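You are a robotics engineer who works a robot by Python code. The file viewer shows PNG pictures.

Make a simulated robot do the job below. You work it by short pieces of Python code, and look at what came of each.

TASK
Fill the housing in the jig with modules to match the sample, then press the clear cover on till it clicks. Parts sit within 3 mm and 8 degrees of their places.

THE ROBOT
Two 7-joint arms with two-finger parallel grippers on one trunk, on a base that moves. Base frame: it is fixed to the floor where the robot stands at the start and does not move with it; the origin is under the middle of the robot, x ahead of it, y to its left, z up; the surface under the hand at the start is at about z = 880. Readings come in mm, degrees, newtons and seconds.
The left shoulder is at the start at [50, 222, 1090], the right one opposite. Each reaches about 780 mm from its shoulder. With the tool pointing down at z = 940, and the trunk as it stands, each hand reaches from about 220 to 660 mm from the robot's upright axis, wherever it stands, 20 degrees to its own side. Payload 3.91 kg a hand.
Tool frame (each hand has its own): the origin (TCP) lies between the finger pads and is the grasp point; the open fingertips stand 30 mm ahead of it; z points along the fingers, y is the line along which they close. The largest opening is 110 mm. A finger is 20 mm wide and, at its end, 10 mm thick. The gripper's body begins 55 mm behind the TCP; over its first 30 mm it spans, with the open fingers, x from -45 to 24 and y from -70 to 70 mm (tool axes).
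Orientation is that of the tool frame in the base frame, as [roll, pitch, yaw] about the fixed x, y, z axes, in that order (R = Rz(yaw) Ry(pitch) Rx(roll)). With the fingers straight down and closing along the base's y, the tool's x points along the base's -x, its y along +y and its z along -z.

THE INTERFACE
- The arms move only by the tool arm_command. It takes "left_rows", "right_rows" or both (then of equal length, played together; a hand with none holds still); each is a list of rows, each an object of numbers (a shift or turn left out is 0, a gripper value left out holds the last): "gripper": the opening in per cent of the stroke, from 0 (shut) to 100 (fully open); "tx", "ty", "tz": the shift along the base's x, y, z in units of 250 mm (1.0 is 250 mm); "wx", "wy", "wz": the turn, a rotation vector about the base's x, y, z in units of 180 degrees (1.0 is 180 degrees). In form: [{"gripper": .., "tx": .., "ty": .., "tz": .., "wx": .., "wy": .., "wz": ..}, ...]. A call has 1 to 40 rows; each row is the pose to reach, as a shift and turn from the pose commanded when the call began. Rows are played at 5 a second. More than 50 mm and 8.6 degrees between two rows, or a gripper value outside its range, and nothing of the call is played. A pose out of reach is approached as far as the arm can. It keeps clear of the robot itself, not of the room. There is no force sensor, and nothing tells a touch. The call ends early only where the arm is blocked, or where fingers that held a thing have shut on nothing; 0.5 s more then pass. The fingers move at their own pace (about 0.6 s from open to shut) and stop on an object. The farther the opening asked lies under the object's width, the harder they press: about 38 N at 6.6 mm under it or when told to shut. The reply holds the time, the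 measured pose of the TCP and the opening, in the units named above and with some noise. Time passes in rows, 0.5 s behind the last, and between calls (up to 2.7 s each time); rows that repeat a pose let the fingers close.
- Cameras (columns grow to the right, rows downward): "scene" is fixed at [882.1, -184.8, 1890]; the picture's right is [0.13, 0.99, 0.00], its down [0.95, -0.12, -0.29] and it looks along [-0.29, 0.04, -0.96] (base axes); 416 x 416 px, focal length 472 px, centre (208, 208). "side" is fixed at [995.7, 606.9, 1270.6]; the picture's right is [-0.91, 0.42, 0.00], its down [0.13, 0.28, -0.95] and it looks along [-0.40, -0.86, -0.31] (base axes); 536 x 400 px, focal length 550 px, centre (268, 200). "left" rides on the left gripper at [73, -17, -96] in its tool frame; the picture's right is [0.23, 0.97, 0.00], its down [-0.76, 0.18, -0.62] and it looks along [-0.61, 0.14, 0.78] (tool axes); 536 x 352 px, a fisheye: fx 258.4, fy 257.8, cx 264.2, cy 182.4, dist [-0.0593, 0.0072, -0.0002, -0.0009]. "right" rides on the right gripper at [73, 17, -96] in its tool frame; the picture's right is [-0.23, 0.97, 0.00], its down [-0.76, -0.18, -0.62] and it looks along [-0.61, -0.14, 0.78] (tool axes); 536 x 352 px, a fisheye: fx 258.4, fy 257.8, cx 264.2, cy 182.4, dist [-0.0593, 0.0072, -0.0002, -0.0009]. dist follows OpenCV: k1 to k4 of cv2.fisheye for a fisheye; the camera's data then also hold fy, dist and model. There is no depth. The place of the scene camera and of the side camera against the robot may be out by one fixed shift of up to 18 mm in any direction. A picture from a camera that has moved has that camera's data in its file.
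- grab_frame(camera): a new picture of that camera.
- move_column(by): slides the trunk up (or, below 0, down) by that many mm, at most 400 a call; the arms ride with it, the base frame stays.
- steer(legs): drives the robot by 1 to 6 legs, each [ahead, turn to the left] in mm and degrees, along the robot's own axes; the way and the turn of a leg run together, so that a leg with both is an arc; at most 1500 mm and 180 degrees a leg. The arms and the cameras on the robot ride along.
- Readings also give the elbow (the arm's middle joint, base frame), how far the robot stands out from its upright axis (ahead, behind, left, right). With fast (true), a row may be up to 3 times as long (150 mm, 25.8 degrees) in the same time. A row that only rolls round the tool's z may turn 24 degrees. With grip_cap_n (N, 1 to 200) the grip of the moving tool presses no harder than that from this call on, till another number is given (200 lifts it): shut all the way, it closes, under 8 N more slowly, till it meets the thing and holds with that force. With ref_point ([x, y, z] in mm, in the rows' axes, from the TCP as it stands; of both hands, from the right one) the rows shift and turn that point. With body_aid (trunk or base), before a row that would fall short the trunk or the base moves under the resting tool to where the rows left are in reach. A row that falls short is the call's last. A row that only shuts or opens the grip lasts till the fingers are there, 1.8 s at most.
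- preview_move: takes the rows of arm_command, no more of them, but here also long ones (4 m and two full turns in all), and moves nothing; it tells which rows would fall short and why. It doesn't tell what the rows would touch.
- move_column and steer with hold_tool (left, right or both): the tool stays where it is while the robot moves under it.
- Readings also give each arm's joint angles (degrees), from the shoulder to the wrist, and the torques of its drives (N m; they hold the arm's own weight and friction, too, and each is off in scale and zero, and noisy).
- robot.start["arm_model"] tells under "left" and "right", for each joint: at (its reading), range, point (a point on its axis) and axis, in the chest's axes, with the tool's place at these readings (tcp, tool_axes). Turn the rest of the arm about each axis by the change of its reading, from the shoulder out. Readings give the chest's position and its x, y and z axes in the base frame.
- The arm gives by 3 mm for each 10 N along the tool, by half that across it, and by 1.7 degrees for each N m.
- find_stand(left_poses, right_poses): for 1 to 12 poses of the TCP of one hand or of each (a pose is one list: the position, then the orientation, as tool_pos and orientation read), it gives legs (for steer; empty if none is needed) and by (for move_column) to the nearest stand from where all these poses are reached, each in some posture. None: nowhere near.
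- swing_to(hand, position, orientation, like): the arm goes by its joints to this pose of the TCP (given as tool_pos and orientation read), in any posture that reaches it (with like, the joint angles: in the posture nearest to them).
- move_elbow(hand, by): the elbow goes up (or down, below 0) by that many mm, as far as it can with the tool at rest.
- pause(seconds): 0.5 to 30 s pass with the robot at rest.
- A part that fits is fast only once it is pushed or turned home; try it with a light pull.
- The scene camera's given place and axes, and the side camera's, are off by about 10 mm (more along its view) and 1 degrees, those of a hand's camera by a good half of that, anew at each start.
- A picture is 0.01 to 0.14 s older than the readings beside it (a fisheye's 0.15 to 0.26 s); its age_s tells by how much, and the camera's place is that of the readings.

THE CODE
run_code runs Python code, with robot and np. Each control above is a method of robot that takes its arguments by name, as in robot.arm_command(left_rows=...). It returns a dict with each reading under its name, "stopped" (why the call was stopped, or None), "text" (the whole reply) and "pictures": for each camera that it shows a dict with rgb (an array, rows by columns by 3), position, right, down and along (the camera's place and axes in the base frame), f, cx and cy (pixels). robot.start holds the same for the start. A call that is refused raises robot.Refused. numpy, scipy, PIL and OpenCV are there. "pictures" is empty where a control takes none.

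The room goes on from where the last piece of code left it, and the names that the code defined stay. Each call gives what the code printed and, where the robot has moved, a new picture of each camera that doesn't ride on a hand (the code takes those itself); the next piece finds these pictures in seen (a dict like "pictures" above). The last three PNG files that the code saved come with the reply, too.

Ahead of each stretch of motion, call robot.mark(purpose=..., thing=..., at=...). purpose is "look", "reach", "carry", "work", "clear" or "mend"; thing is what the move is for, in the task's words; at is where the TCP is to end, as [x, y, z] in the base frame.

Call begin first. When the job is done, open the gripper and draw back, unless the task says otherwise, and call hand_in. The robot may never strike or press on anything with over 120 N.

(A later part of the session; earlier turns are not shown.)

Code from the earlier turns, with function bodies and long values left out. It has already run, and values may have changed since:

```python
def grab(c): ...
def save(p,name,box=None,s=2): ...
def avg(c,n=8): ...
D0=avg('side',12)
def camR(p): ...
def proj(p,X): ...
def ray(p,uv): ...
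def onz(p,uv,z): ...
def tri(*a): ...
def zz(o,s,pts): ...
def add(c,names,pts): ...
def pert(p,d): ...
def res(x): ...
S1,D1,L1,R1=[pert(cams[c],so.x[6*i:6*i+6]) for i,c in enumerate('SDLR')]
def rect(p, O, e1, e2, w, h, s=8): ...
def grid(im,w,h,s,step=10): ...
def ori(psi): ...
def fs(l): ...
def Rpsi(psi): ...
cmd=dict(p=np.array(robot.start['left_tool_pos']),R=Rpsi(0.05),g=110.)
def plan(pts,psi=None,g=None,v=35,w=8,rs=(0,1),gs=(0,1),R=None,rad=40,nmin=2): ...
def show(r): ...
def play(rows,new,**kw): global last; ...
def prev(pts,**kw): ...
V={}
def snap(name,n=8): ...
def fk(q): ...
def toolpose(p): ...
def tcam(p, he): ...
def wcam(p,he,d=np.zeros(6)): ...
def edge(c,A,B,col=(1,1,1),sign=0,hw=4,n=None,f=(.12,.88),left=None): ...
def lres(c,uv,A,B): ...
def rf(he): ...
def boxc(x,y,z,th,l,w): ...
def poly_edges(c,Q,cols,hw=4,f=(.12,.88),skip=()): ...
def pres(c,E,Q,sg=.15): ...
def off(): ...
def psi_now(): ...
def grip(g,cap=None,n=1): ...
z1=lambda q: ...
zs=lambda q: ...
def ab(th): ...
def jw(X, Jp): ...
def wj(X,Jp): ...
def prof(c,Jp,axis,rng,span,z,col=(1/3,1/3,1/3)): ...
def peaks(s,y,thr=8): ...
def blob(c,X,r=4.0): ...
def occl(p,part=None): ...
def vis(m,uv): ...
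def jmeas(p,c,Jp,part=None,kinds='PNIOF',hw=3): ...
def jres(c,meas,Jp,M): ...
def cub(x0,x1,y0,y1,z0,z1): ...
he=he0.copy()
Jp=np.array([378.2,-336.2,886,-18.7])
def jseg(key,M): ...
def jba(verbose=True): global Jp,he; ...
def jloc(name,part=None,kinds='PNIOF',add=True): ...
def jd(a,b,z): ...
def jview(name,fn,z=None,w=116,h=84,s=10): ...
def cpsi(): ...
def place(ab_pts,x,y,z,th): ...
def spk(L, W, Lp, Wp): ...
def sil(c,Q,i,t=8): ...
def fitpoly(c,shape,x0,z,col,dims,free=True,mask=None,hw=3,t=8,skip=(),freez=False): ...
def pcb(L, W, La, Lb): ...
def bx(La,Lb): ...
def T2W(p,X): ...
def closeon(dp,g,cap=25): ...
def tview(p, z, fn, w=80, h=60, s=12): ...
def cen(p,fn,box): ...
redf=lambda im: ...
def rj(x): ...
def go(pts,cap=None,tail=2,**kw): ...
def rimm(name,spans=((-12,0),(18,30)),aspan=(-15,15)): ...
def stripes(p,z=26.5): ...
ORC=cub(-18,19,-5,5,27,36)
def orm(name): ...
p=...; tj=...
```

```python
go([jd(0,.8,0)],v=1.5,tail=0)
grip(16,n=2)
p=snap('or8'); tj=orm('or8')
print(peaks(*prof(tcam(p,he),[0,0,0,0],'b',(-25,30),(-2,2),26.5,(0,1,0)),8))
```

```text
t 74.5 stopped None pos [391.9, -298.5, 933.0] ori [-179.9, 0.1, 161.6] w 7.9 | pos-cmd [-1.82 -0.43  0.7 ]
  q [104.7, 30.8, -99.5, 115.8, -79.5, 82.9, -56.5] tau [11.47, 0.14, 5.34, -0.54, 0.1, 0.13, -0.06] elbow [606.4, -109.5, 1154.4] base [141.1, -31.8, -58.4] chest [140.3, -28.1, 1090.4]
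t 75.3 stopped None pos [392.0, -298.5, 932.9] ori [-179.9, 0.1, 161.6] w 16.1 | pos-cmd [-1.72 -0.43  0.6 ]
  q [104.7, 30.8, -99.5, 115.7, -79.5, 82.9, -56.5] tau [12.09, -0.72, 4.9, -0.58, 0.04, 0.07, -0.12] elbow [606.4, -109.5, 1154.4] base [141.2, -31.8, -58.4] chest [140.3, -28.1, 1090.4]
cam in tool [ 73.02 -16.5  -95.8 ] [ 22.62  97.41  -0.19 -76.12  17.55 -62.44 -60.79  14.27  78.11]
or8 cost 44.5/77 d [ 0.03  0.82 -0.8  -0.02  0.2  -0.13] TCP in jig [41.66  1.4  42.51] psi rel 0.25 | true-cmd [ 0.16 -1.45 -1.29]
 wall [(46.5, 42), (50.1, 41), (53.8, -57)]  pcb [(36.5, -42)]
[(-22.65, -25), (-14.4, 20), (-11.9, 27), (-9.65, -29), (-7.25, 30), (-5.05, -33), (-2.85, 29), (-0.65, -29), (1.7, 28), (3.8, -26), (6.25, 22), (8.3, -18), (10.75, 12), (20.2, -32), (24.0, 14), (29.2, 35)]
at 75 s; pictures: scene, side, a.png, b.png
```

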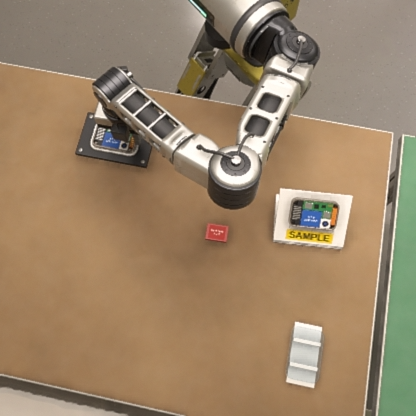

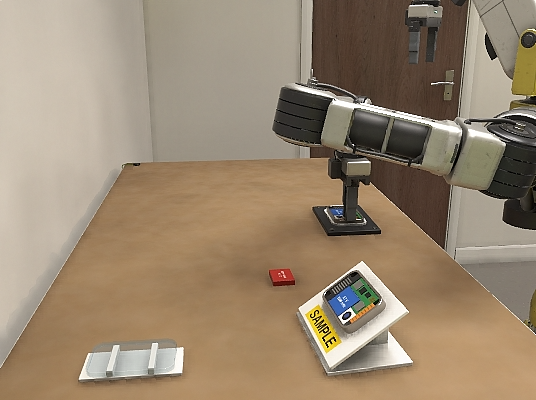

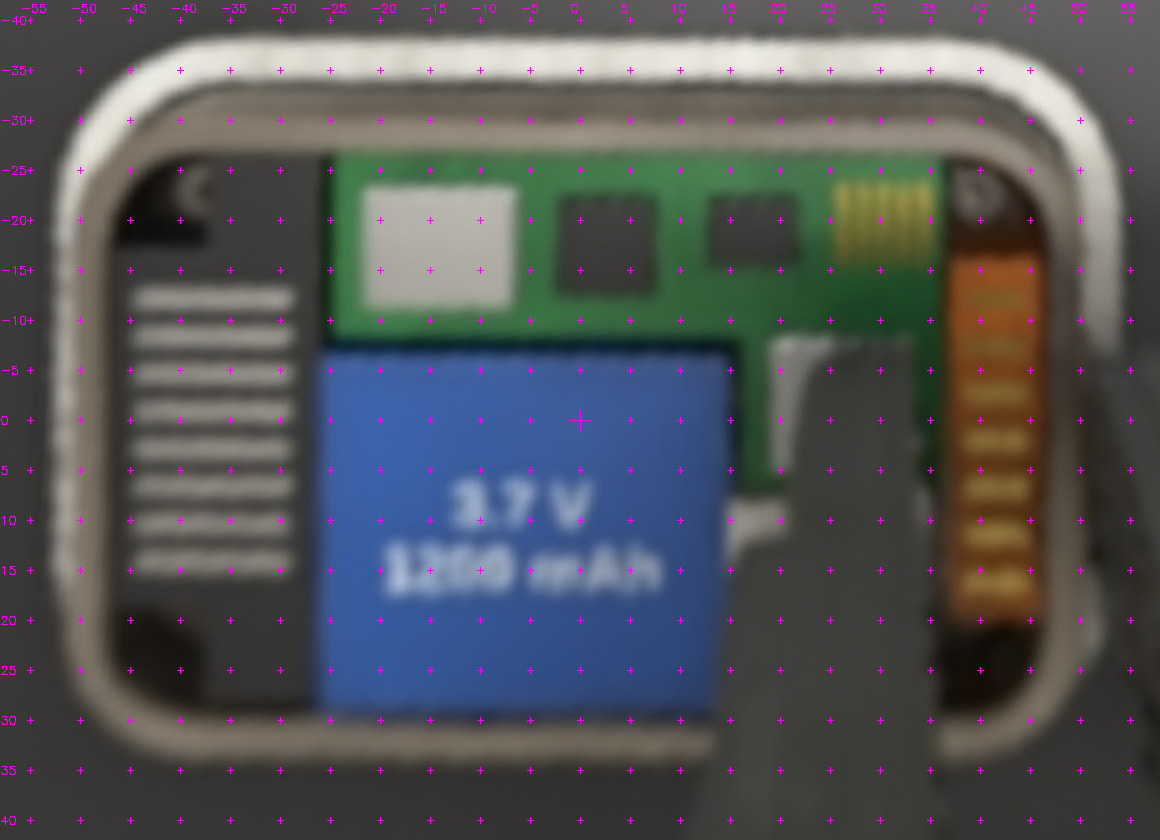

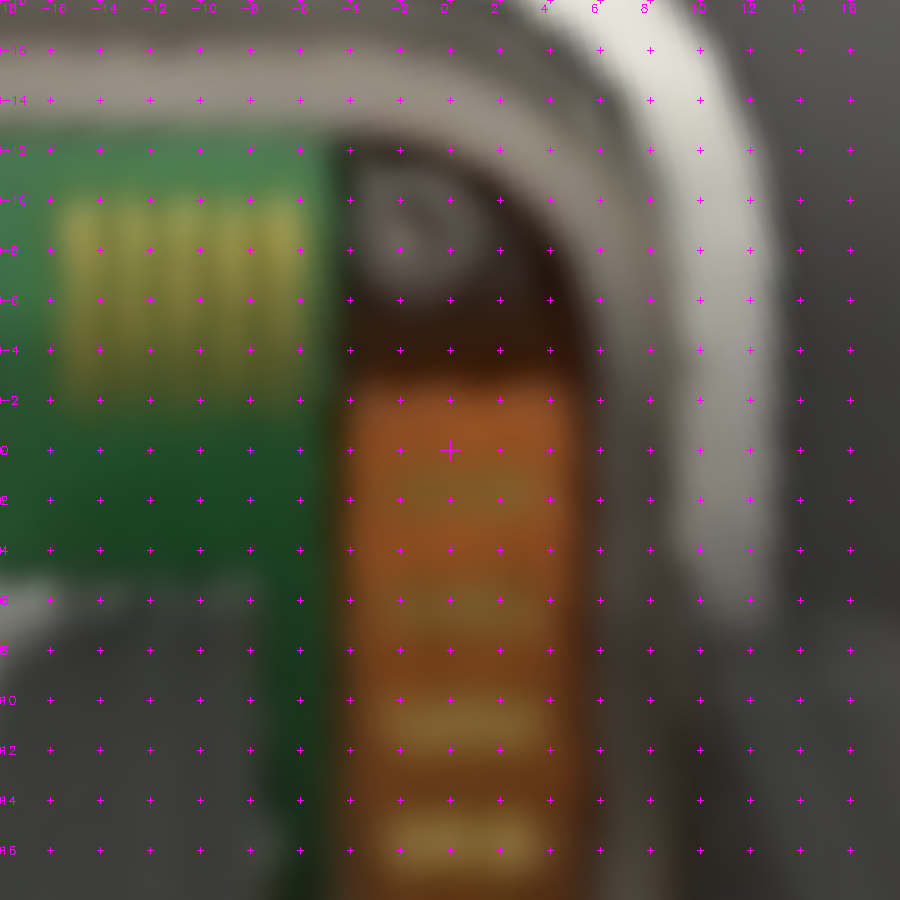

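```python
C0=np.array([903,6,0.])
ims=[grid(rect(c_,C0+[0,0,892],*ab(-19),100,140,5),100,140,5,10) for c_ in [S1,D1,wcam(V['or1'],he)]]
save(np.hstack(ims),'a.png',s=1)
save(D0,'b.png',(72,330,192,390),11)
save(V['or1'],'c.png',(35,120,180,215),8)
```

```text
at 75 s; pictures: a.png, b.png, c.png
```

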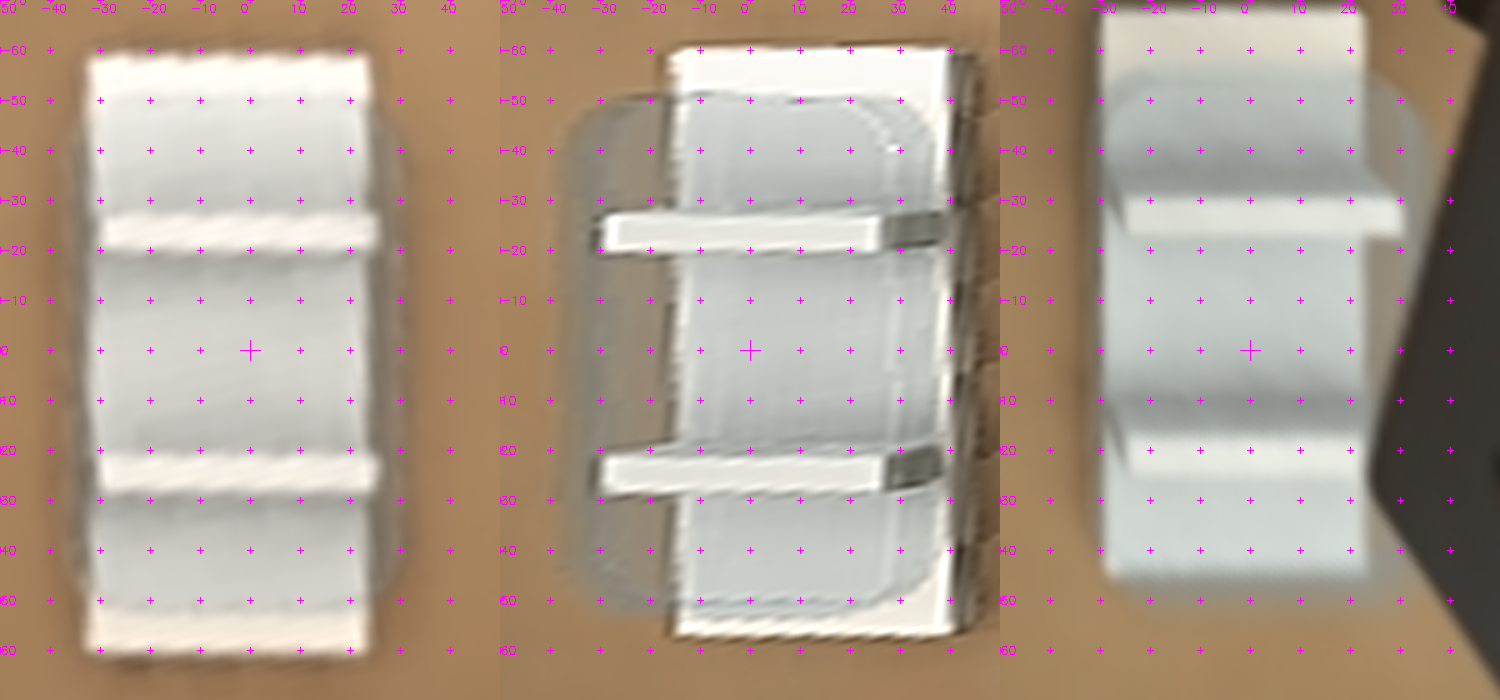

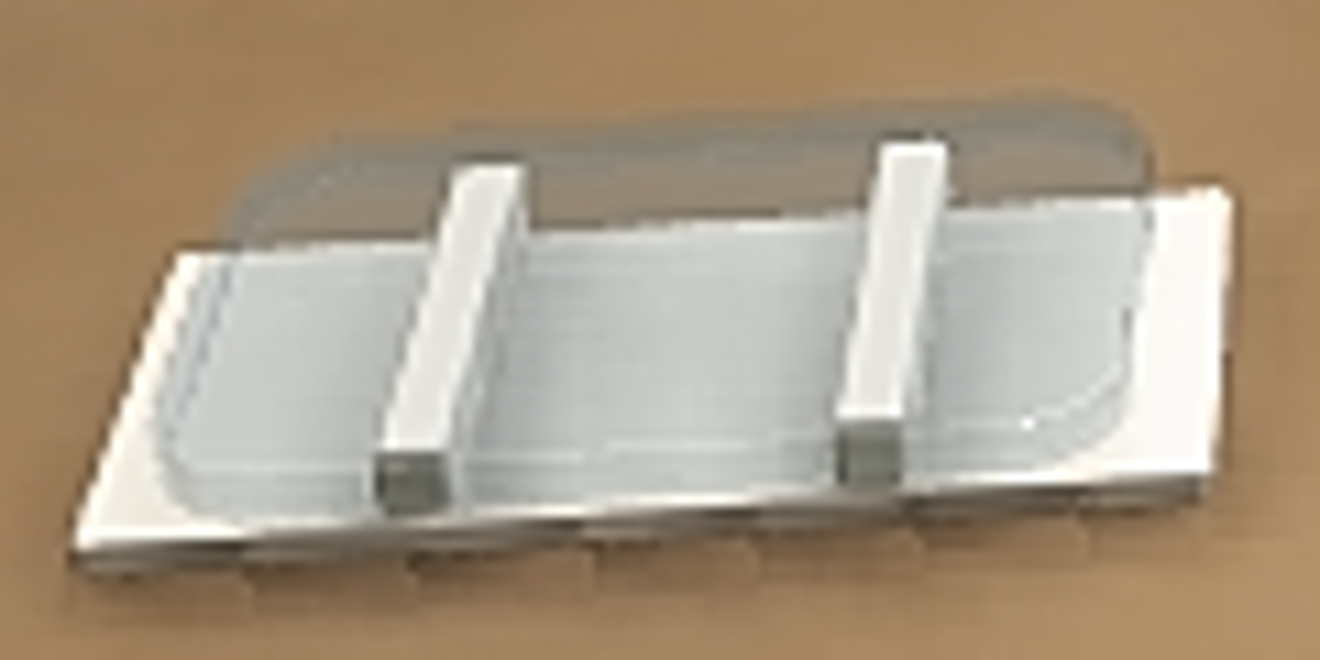

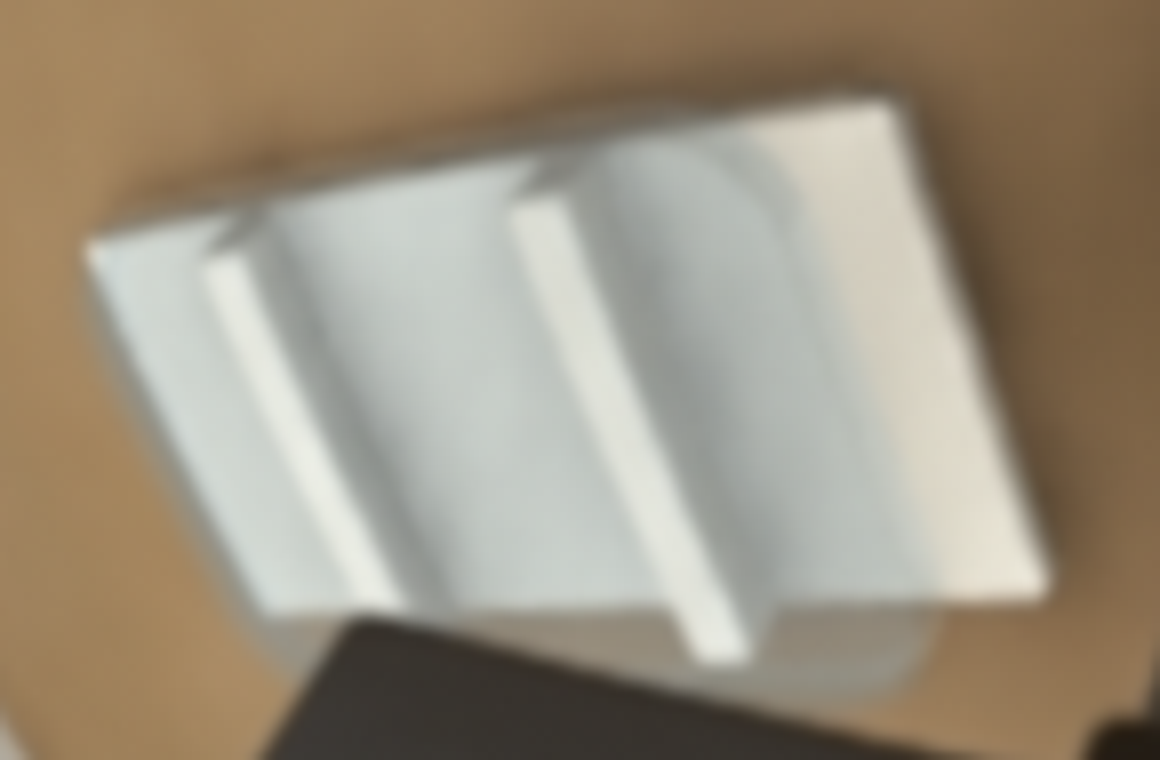

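```python
tg=jw([2.3,-1,0],[903,6,0,-19])+[1.4,0,0]
robot.mark(purpose='reach',thing='clear cover',at=[903,8,918.5])
kw=dict(psi=160.6-cpsi(),g=84,gs=(.12,.7),v=40,w=8.5,rad=28,rs=(.025,.99))
pts=[jd(0,0,50),tg+[0,0,990],tg+[0,0,945]]
prev(pts,**kw)
go(pts,**kw)
p=snap('cov1',12); c=wcam(p,he); print(p['tp'][0])
save(p,'a.png')
save(grid(rect(c,C0+[0,0,892],*ab(-19),100,140,8),100,140,8,10),'b.png',s=1)
D=avg('side',8); save(D,'c.png',(62,300,202,395),9)
```

```text
25 every row is in reach
t 80.8 stopped None pos [903.7, 8.5, 943.8] ori [179.8, -0.2, -19.4] w 84.2 | pos-cmd [-0.5 -0.  -1.2]
  q [110.2, 78.5, -107.3, 48.9, -88.6, 94.3, 9.3] tau [6.88, -5.02, 3.54, 0.52, 0.08, 0.01, -0.13] elbow [640.4, 131.0, 1114.4] base [141.2, -31.8, -58.4] chest [140.3, -28.1, 1090.5]
cam in tool [ 71.83 -16.14 -97.71] [ 22.84  97.36   0.07 -76.23  17.93 -62.18 -60.55  14.15  78.31]
[902.87   8.32 943.55]
at 81 s; pictures: scene, side, a.png, b.png, c.png
```

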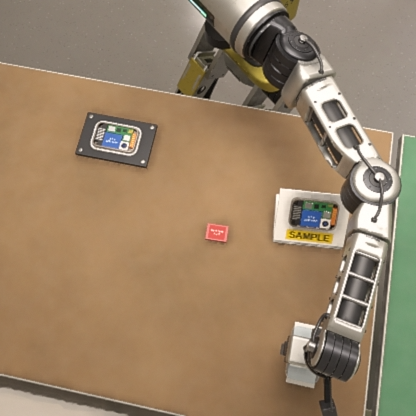

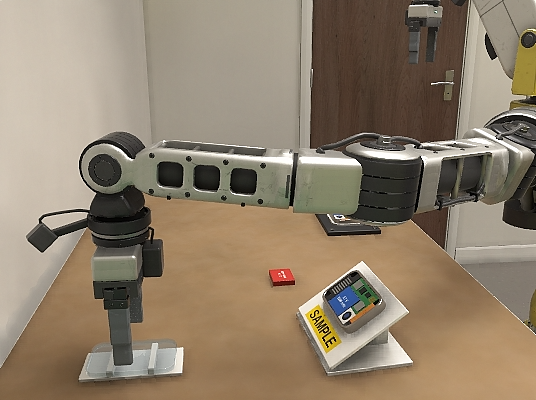

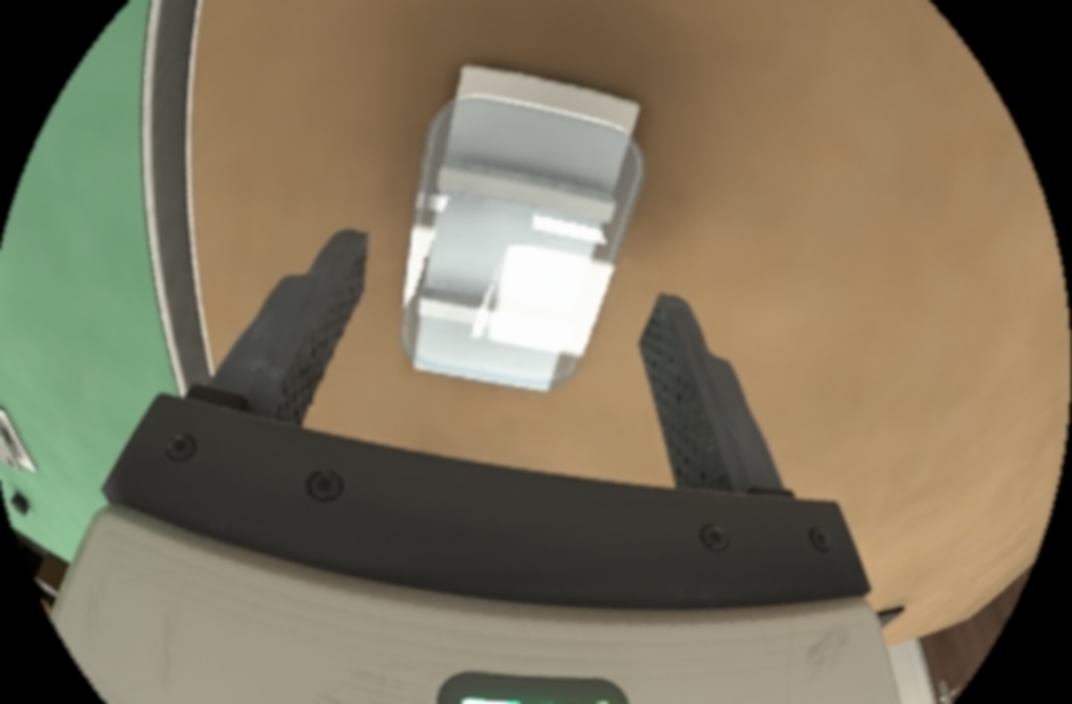

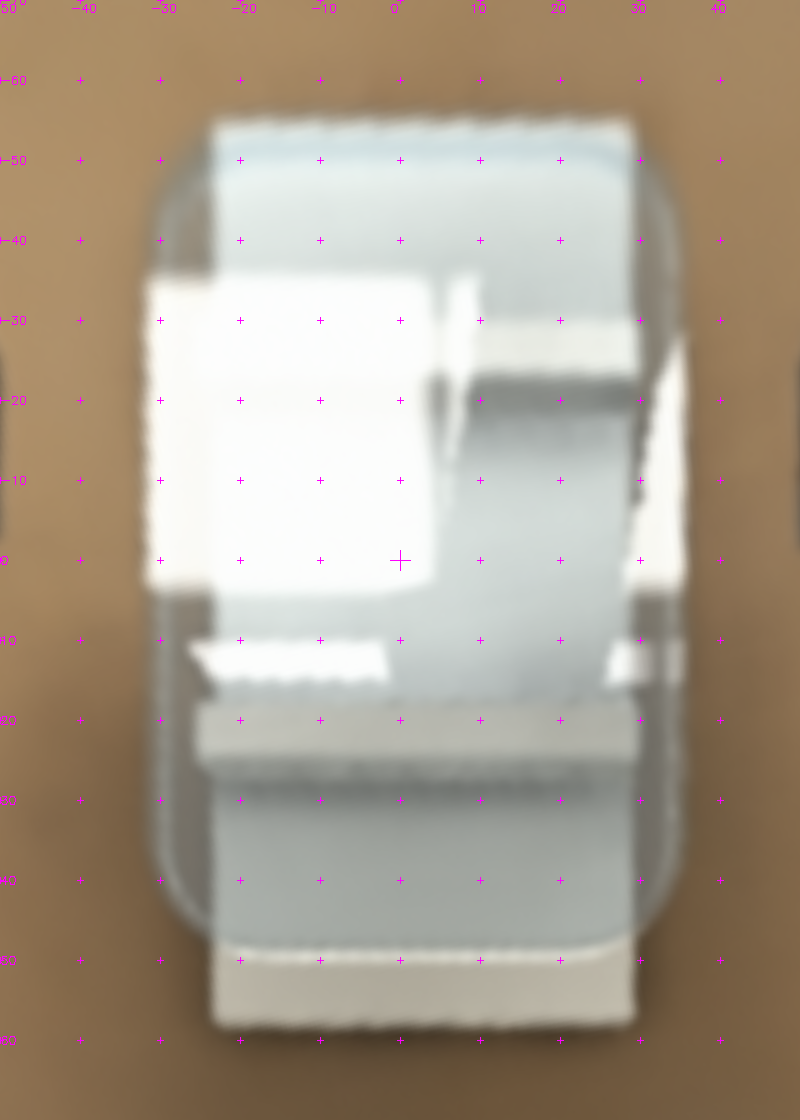

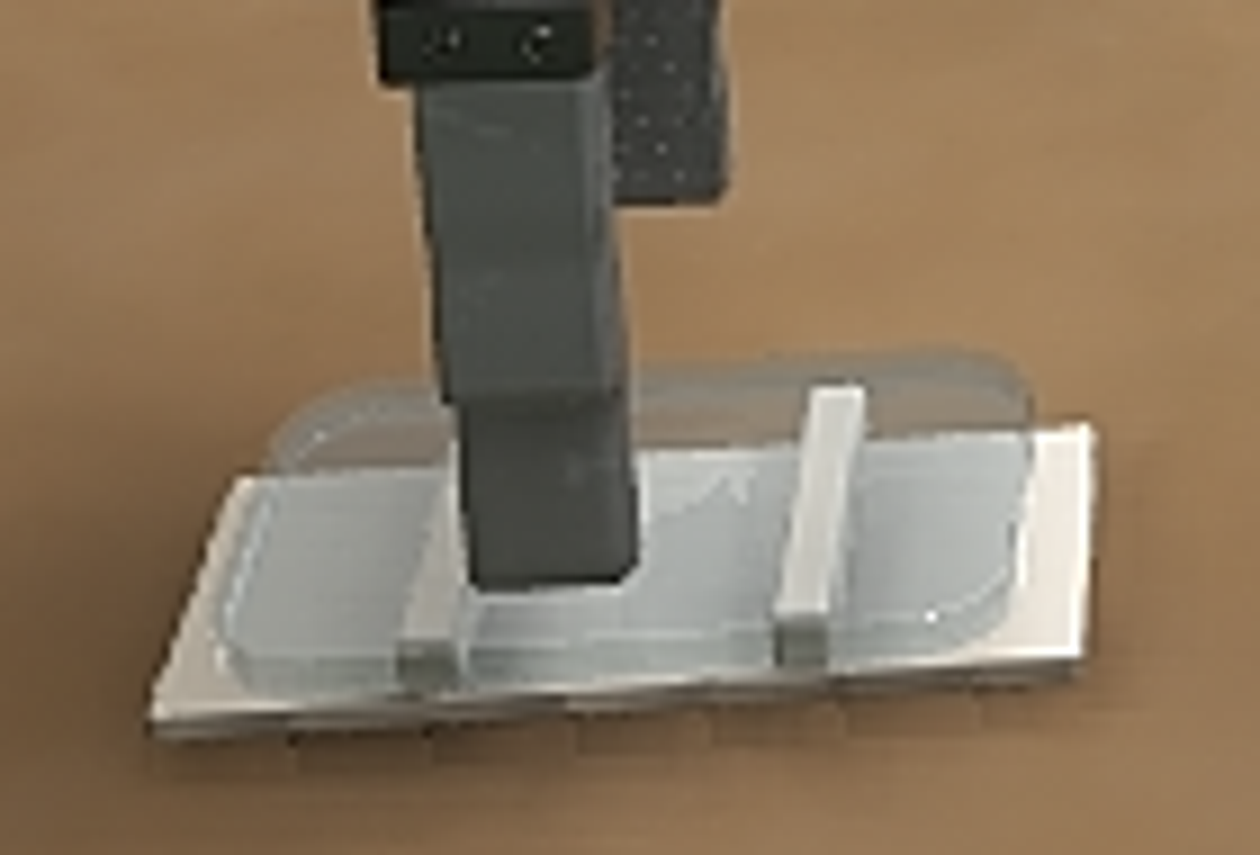

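```python
print('fingers pred',(proj(D1,T2W(p,[(0,-42.1-7,30),(0,-42.1-10,27),(0,42.1,30)]))-[62,300])*9)
Jc=[903,6,892,-19]
for sp in [(-38,-36),(6,9),(27,35)]: print(sp,peaks(*prof(c,Jc,'a',(-38,42),sp,0,(-.6,0,1)),5))
print(peaks(*prof(c,Jc,'b',(-60,62),(12,22),0,(1,0,0)),5))
print('side',peaks(*prof(D1,Jc,'a',(-45,55),(-12,12),0,(-1,0,1)),1.5),peaks(*prof(D1,Jc,'a',(20,55),(-12,12),0,(1,0,0)),1.5))
print(wj(D1['position'],Jc),wj(c['position'],Jc))
def dtri(uv_side,uv_hand): return tri((D1,uv_side),(c,uv_hand))
for nm,us,ab_ in [('bar near',(803,612),(29.8,-26.5)),('bar far',(838,388),(-25.5,-26.5)),('plate',(1085,655),(29.2,-55))]:
    X,r=dtri(np.array(us)/9+[62,300],proj(c,jw([*ab_,0],Jc))); print(nm,wj(X,Jc),r)
X,r=tri((D1,np.array((670,205))/9+[62,300]),(c,proj(c,T2W(p,(0,42.6,30))))); print('finger',X-T2W(p,(0,42.6,30)),r)
```

```text
fingers pred [[585.54 593.34]
 [580.35 586.45]
 [677.28 220.84]]
(-38, -36) [(-31.1, 15), (-23.3, 20), (29.05, -20), (35.2, -16)]
(6, 9) [(-30.95, 16), (-28.3, -7), (-23.25, 24), (29.0, -18), (32.95, 5), (35.35, -17)]
(27, 35) [(-30.9, 15), (-28.35, -7), (-23.45, 12), (29.1, -11), (32.9, 5), (35.4, -16)]
[(-54.8, 26), (-50.0, 8), (-29.8, 12), (-23.2, -35), (-17.95, 11), (-13.2, 7), (18.45, 5), (24.65, -18), (27.4, -11), (30.75, 9), (48.75, 32), (50.4, -19), (58.25, -54), (60.5, 8)]
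side [(-37.85, 6), (-26.85, -2), (-14.85, 5), (38.9, -3), (45.75, -5)] [(27.75, 5), (29.95, -7), (37.7, 20), (40.1, -61), (42.8, 5), (44.5, -8), (46.65, 9), (49.75, 3), (54.45, 4)]
[ 600.53 -100.42  380.29] [ 14.58  71.97 151.24]
bar near [ 29.64 -24.3    2.83] [array([ 0.23, -0.2 ]), array([-0.12, -0.47])]
bar far [-24.47 -24.11   3.02] [array([ 0.22, -0.24]), array([-0.15, -0.54])]
plate [ 29.85 -60.15  -6.3 ] [array([ 0.07, -0.08]), array([-0.04, -0.14])]
finger [1.27 0.44 2.49] [array([-0.19,  0.2 ]), array([0.15, 0.55])]
at 81 s; pictures: none, as the robot has not moved
```

```python
o=p['tp'][0]-cmd['p']; print(o)
tg=jw([2.4,-1.9,0],[903,6,919.2,-19])-o
go([tg+[0,0,12],tg],psi=161.15-cpsi(),g=76,v=10,rs=(0,.7))
p=snap('cov2',12); c=wcam(p,he); print(p['tp'][0])
tview(p,24.8,'a.png',100,130,8)
D=avg('side',8); save(D,'c.png',(62,300,202,395),9)
print('fingers pred',(proj(D1,T2W(p,[(0,-38-7,30),(0,38,30)]))-[62,300])*9)
ct=tcam(p,he)
for sp in [(-36,-30),(14,18),(27,35)]: print(sp,peaks(*prof(ct,[0,0,0,0],'a',(-38,38),sp,24.8,(-.6,0,1)),4))
print(peaks(*prof(ct,[0,0,0,0],'b',(-62,62),(-20,-10),24.8,(1,0,0)),4))
```

```text
[-1.34 -0.18 -1.45]
t 82.1 stopped None pos [903.2, 10.2, 919.0] ori [179.9, -0.2, -18.9] w 76.9 | pos-cmd [-0.12  1.13 -1.65]
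  q [106.5, 79.5, -107.8, 50.1, -86.6, 90.4, 10.2] tau [7.67, -4.45, 3.72, 0.76, 0.04, 0.04, -0.08] elbow [641.7, 134.6, 1104.8] base [141.2, -31.8, -58.4] chest [140.3, -28.1, 1090.5]
cam in tool [ 71.36 -16.54 -97.18] [ 22.79  97.37   0.11 -76.23  17.91 -62.2  -60.58  14.09  78.3 ]
[902.21  10.32 918.49]
fingers pred [[616.35 752.61]
 [691.22 397.99]]
(-36, -30) [(-31.5, 18), (-29.2, -6), (-25.45, 21), (25.85, -24), (31.2, 7), (33.8, -15)]
(14, 18) [(-31.85, 22), (-29.35, -7), (-25.4, 10), (25.7, -17), (31.35, 9), (33.5, -15), (34.95, -14)]
(27, 35) [(-31.8, 17), (-29.35, -7), (-25.6, 9), (25.95, -6), (31.4, 10), (35.05, -21)]
[(-53.85, -5), (-50.75, 22), (-46.95, 8), (-27.6, 13), (-20.85, -38), (-14.75, 11), (-11.1, 9), (13.95, -5), (15.1, -5), (20.1, 9), (27.45, -10), (29.9, -15), (32.5, 8), (50.7, 42), (52.15, -30), (60.3, -61)]
at 82 s; pictures: scene, side, a.png, c.png
```

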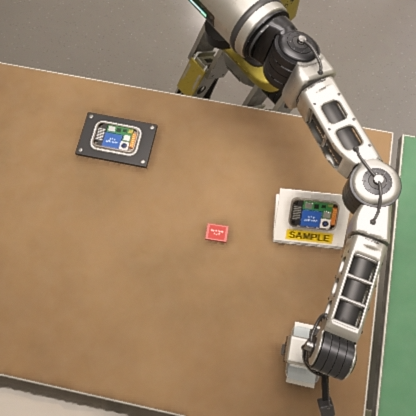

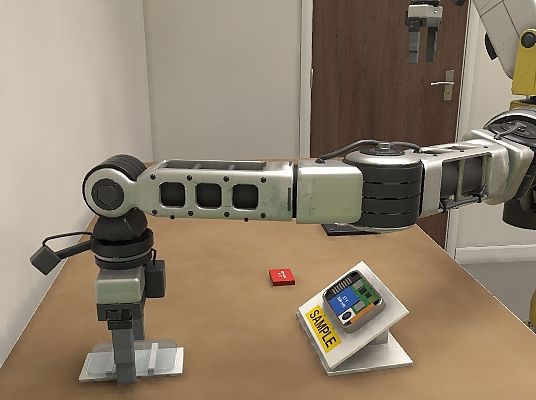

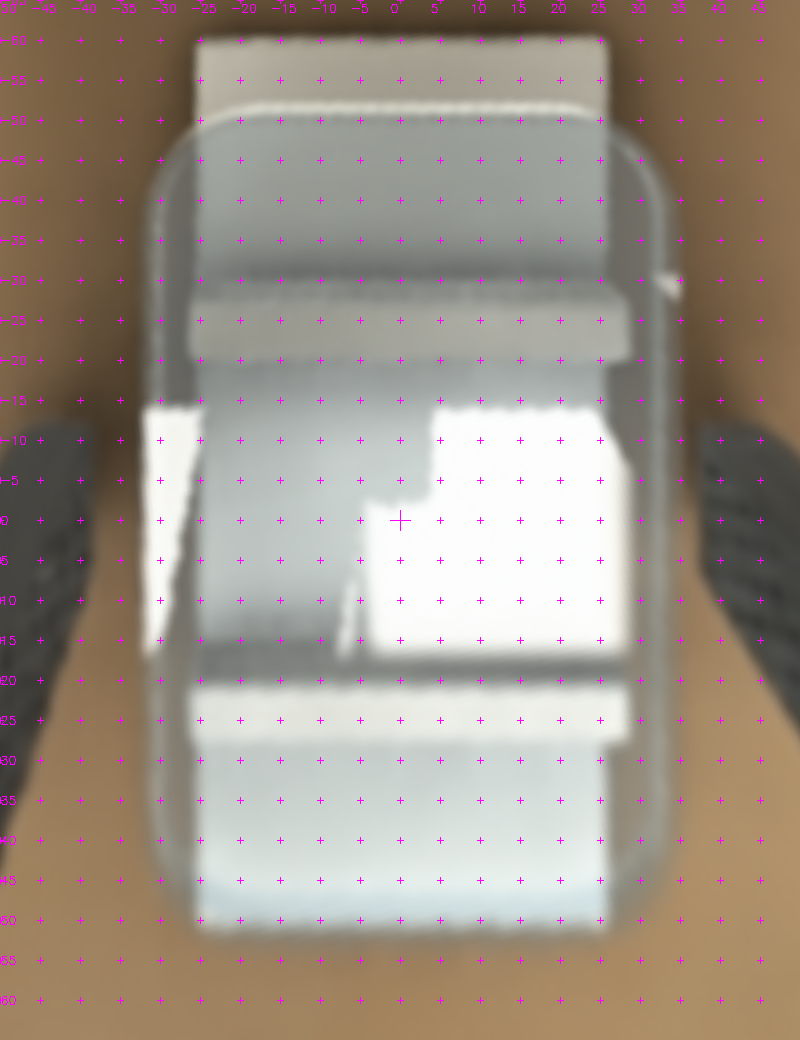

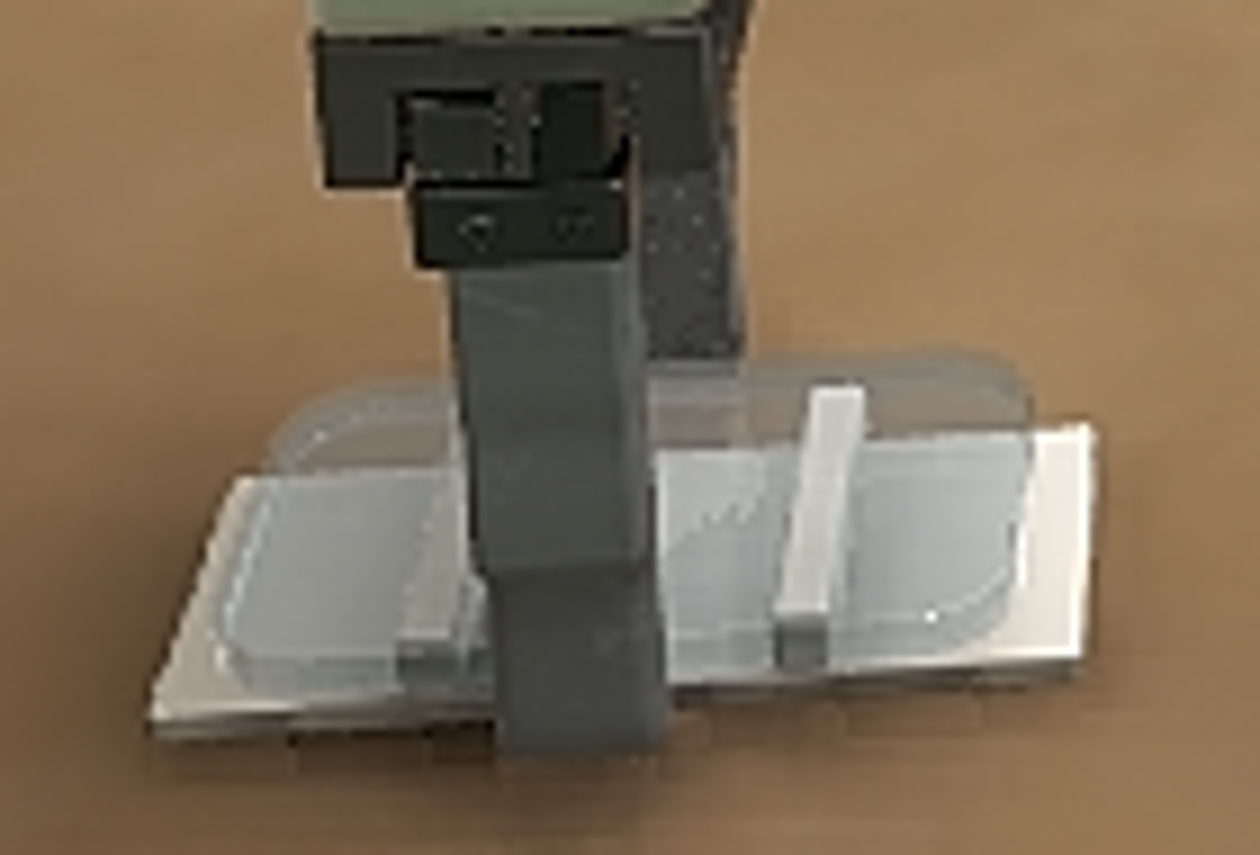

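```python
closeon([0,0,0],52,36)
p=snap('cov3',12); c=wcam(p,he); print(p['tp'][0])
tview(p,24.0,'a.png',100,130,8)
D=avg('side',8); save(D,'c.png',(62,300,202,395),9)
def covm(p,z=24.0):
    ct=tcam(p,he)
    for sp in [(-36,-30),(15,19),(33,38)]: print(sp,peaks(*prof(ct,[0,0,0,0],'a',(-38,38),sp,z,(-.6,0,1)),4))
    print('lum',peaks(*prof(ct,[0,0,0,0],'b',(-62,62),(-18,18),z,(1,0,0)),3))
    print('chr',peaks(*prof(ct,[0,0,0,0],'b',(-62,62),(-18,18),z,(-1,0,1)),2))
covm(p)
```

```text
t 82.7 stopped None pos [903.2, 10.2, 919.0] ori [179.9, -0.2, -19.0] w 66.0 | pos-cmd [-0.12  1.13 -1.65]
  q [106.5, 79.5, -107.8, 50.2, -86.6, 90.4, 10.2] tau [7.36, -4.69, 3.97, 0.56, 0.05, 0.06, -0.02] elbow [641.7, 134.6, 1104.8] base [141.2, -31.8, -58.4] chest [140.3, -28.1, 1090.5]
cam in tool [ 71.33 -16.66 -97.18] [ 22.94  97.33   0.11 -76.2   18.03 -62.2  -60.56  14.18  78.31]
[902.21  10.32 918.49]
(-36, -30) [(-33.15, 17), (-30.85, -5), (-25.65, 22), (25.55, -23), (29.5, 7), (32.1, -15)]
(15, 19) [(-33.15, 18), (-30.55, -7), (-25.3, 9), (25.45, -14), (29.95, 9), (32.05, -15), (33.65, -15)]
(33, 38) [(-32.75, 17), (-30.45, -7), (-25.4, 13), (25.7, -15), (30.15, 9), (32.15, -17)]
lum [(-53.45, -5), (-50.25, 23), (-46.95, 8), (-27.1, 4), (-20.45, -33), (-17.15, 28), (-10.5, 3), (1.75, -5), (13.65, -20), (20.25, 6), (27.35, -12), (30.05, -17), (33.2, 8), (49.35, -4), (50.9, 46), (52.35, -35), (60.3, -60)]
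chr [(-51.0, 15), (-46.4, -4), (51.1, -6), (61.15, -5)]
at 83 s; pictures: scene, side, a.png, c.png
```

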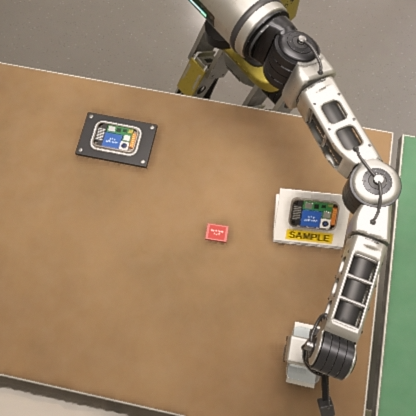

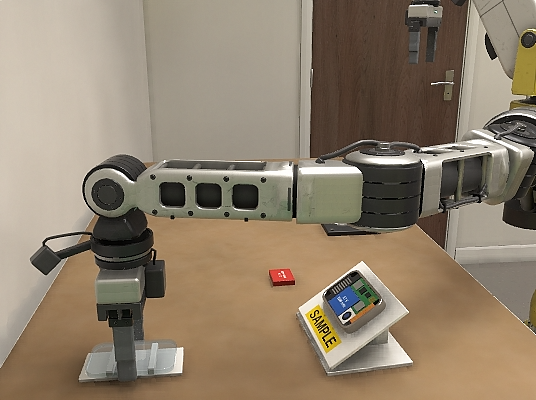

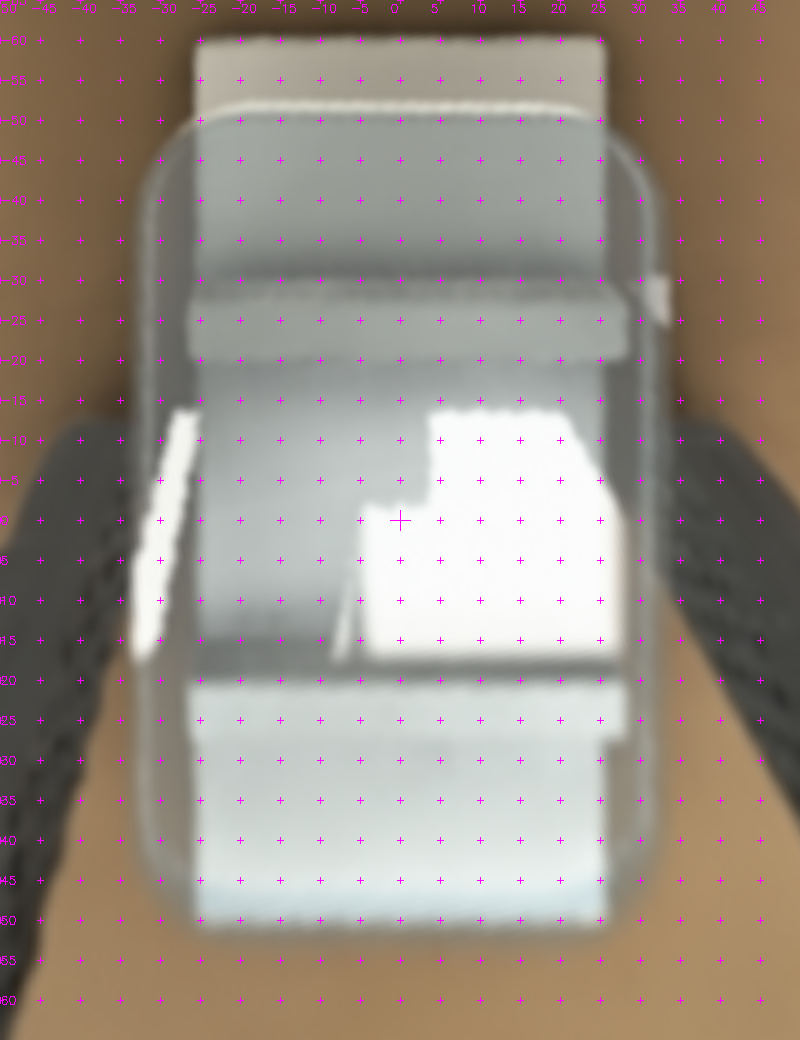

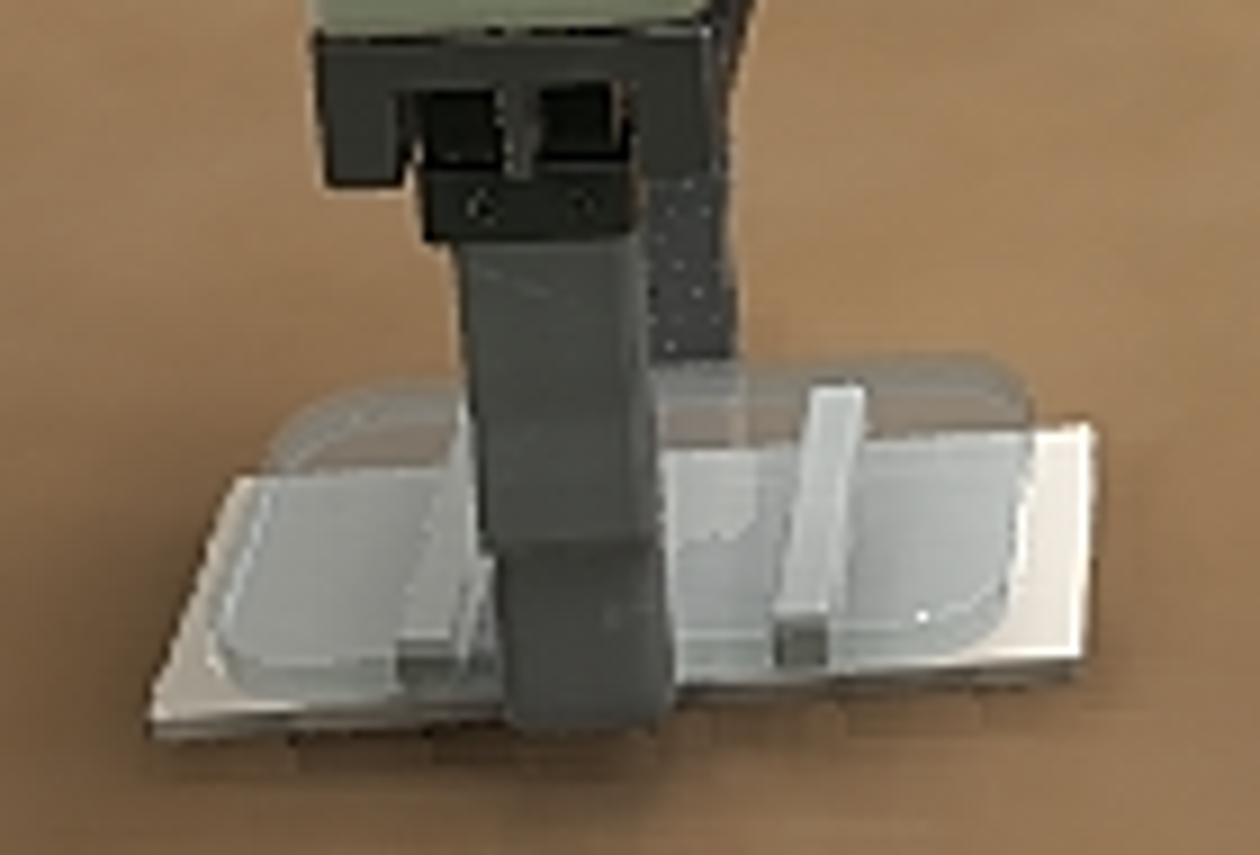

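```python
OFFJ=np.array([-.2,-1.5,-1.2])
T=jw(np.array([-1.3,.5,48])-OFFJ,Jp)
robot.mark(purpose='carry',thing='clear cover',at=[float(T[0]),float(T[1]),927])
go([jd(0,0,65),T+[0,0,42],T],psi=Jp[3]+90-.1-cpsi(),v=40,rad=30,rs=(.08,.9))
p=snap('cov4',12); COVC=cub(-55,53,-34,34,24,32)
jloc('cov4',COVC,kinds='P',add=False); jview('cov4','a.png',w=124,h=90); tview(p,24.5,'b.png',100,130,8); covm(p,24.5)
D=avg('side',8);save(D,'c.png',(305,180,390,245),12)
```

```text
t 87.4 stopped None pos [376.9, -337.7, 938.3] ori [-180.0, 0.1, -108.9] w 66.0 | pos-cmd [-2.29  0.42  0.6 ]
  q [105.4, 23.3, -100.3, 106.1, -77.3, 82.4, 30.5] tau [13.32, -0.07, 5.15, -0.24, 0.11, 0.12, -0.05] elbow [584.5, -135.1, 1162.5] base [141.1, -31.8, -58.4] chest [140.3, -28.1, 1090.9]
cam in tool [ 71.19 -17.56 -96.82] [ 22.75  97.38  -0.08 -76.21  17.75 -62.27 -60.62  14.23  78.25]
cov4 cost 4.4/33 d [ 0.07 -0.2  -1.08  0.1  -0.02  0.19] TCP in jig [-0.52  0.05 48.07] psi rel 90.11 | true-cmd [ 0.58 -1.95 -1.13]
(-36, -30) [(-33.6, 13), (-18.75, -9), (-15.4, 8), (-13.2, 25), (-9.6, -5), (-7.4, 5), (-5.35, -5), (-2.0, -25), (1.15, 7), (3.0, -6), (5.3, 5), (7.2, -5), (9.6, 5), (11.3, -4), (13.85, 8), (14.6, 8), (31.8, -9)]
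(15, 19) [(-33.5, 22), (-30.8, -6), (-29.3, 5), (-26.3, 10), (5.15, -17), (9.75, 26), (20.45, -17), (24.3, 6), (27.9, 4), (31.9, -9), (33.65, -7)]
(33, 38) [(-33.4, 26), (-30.5, -10), (-27.25, -7), (-13.95, 27), (-12.15, -27), (-10.55, 31), (-8.75, -31), (-7.2, 33), (-5.4, -32), (-3.8, 32), (-2.0, -32), (-0.45, 31), (1.35, -31), (2.95, 31), (4.75, -31), (6.3, 32), (8.1, -31), (9.65, 32), (11.55, -32), (24.45, 25), (26.6, -8), (27.95, 4), (29.85, -13), (31.95, -9), (33.65, -7)]
lum [(-58.7, -25), (-54.7, 13), (-49.2, 6), (-44.15, 4), (-39.65, 18), (-37.05, -15), (-34.65, 19), (-27.2, -21), (-24.45, 21), (-15.75, -3), (-11.3, -14), (-7.55, -6), (-0.9, -6), (11.85, 13), (25.35, -11), (27.25, 3), (28.85, -6), (31.8, 26), (41.45, 7), (43.95, 3), (45.75, -32), (48.45, 49), (51.0, -53), (53.9, 86), (57.25, -87)]
chr [(-58.5, 14), (-35.2, -13), (-26.95, 14), (-15.95, 3), (-6.9, 5), (29.25, -9), (48.15, -3), (51.55, -3), (54.2, -2), (57.5, 5)]
at 87 s; pictures: scene, side, a.png, b.png, c.png
```

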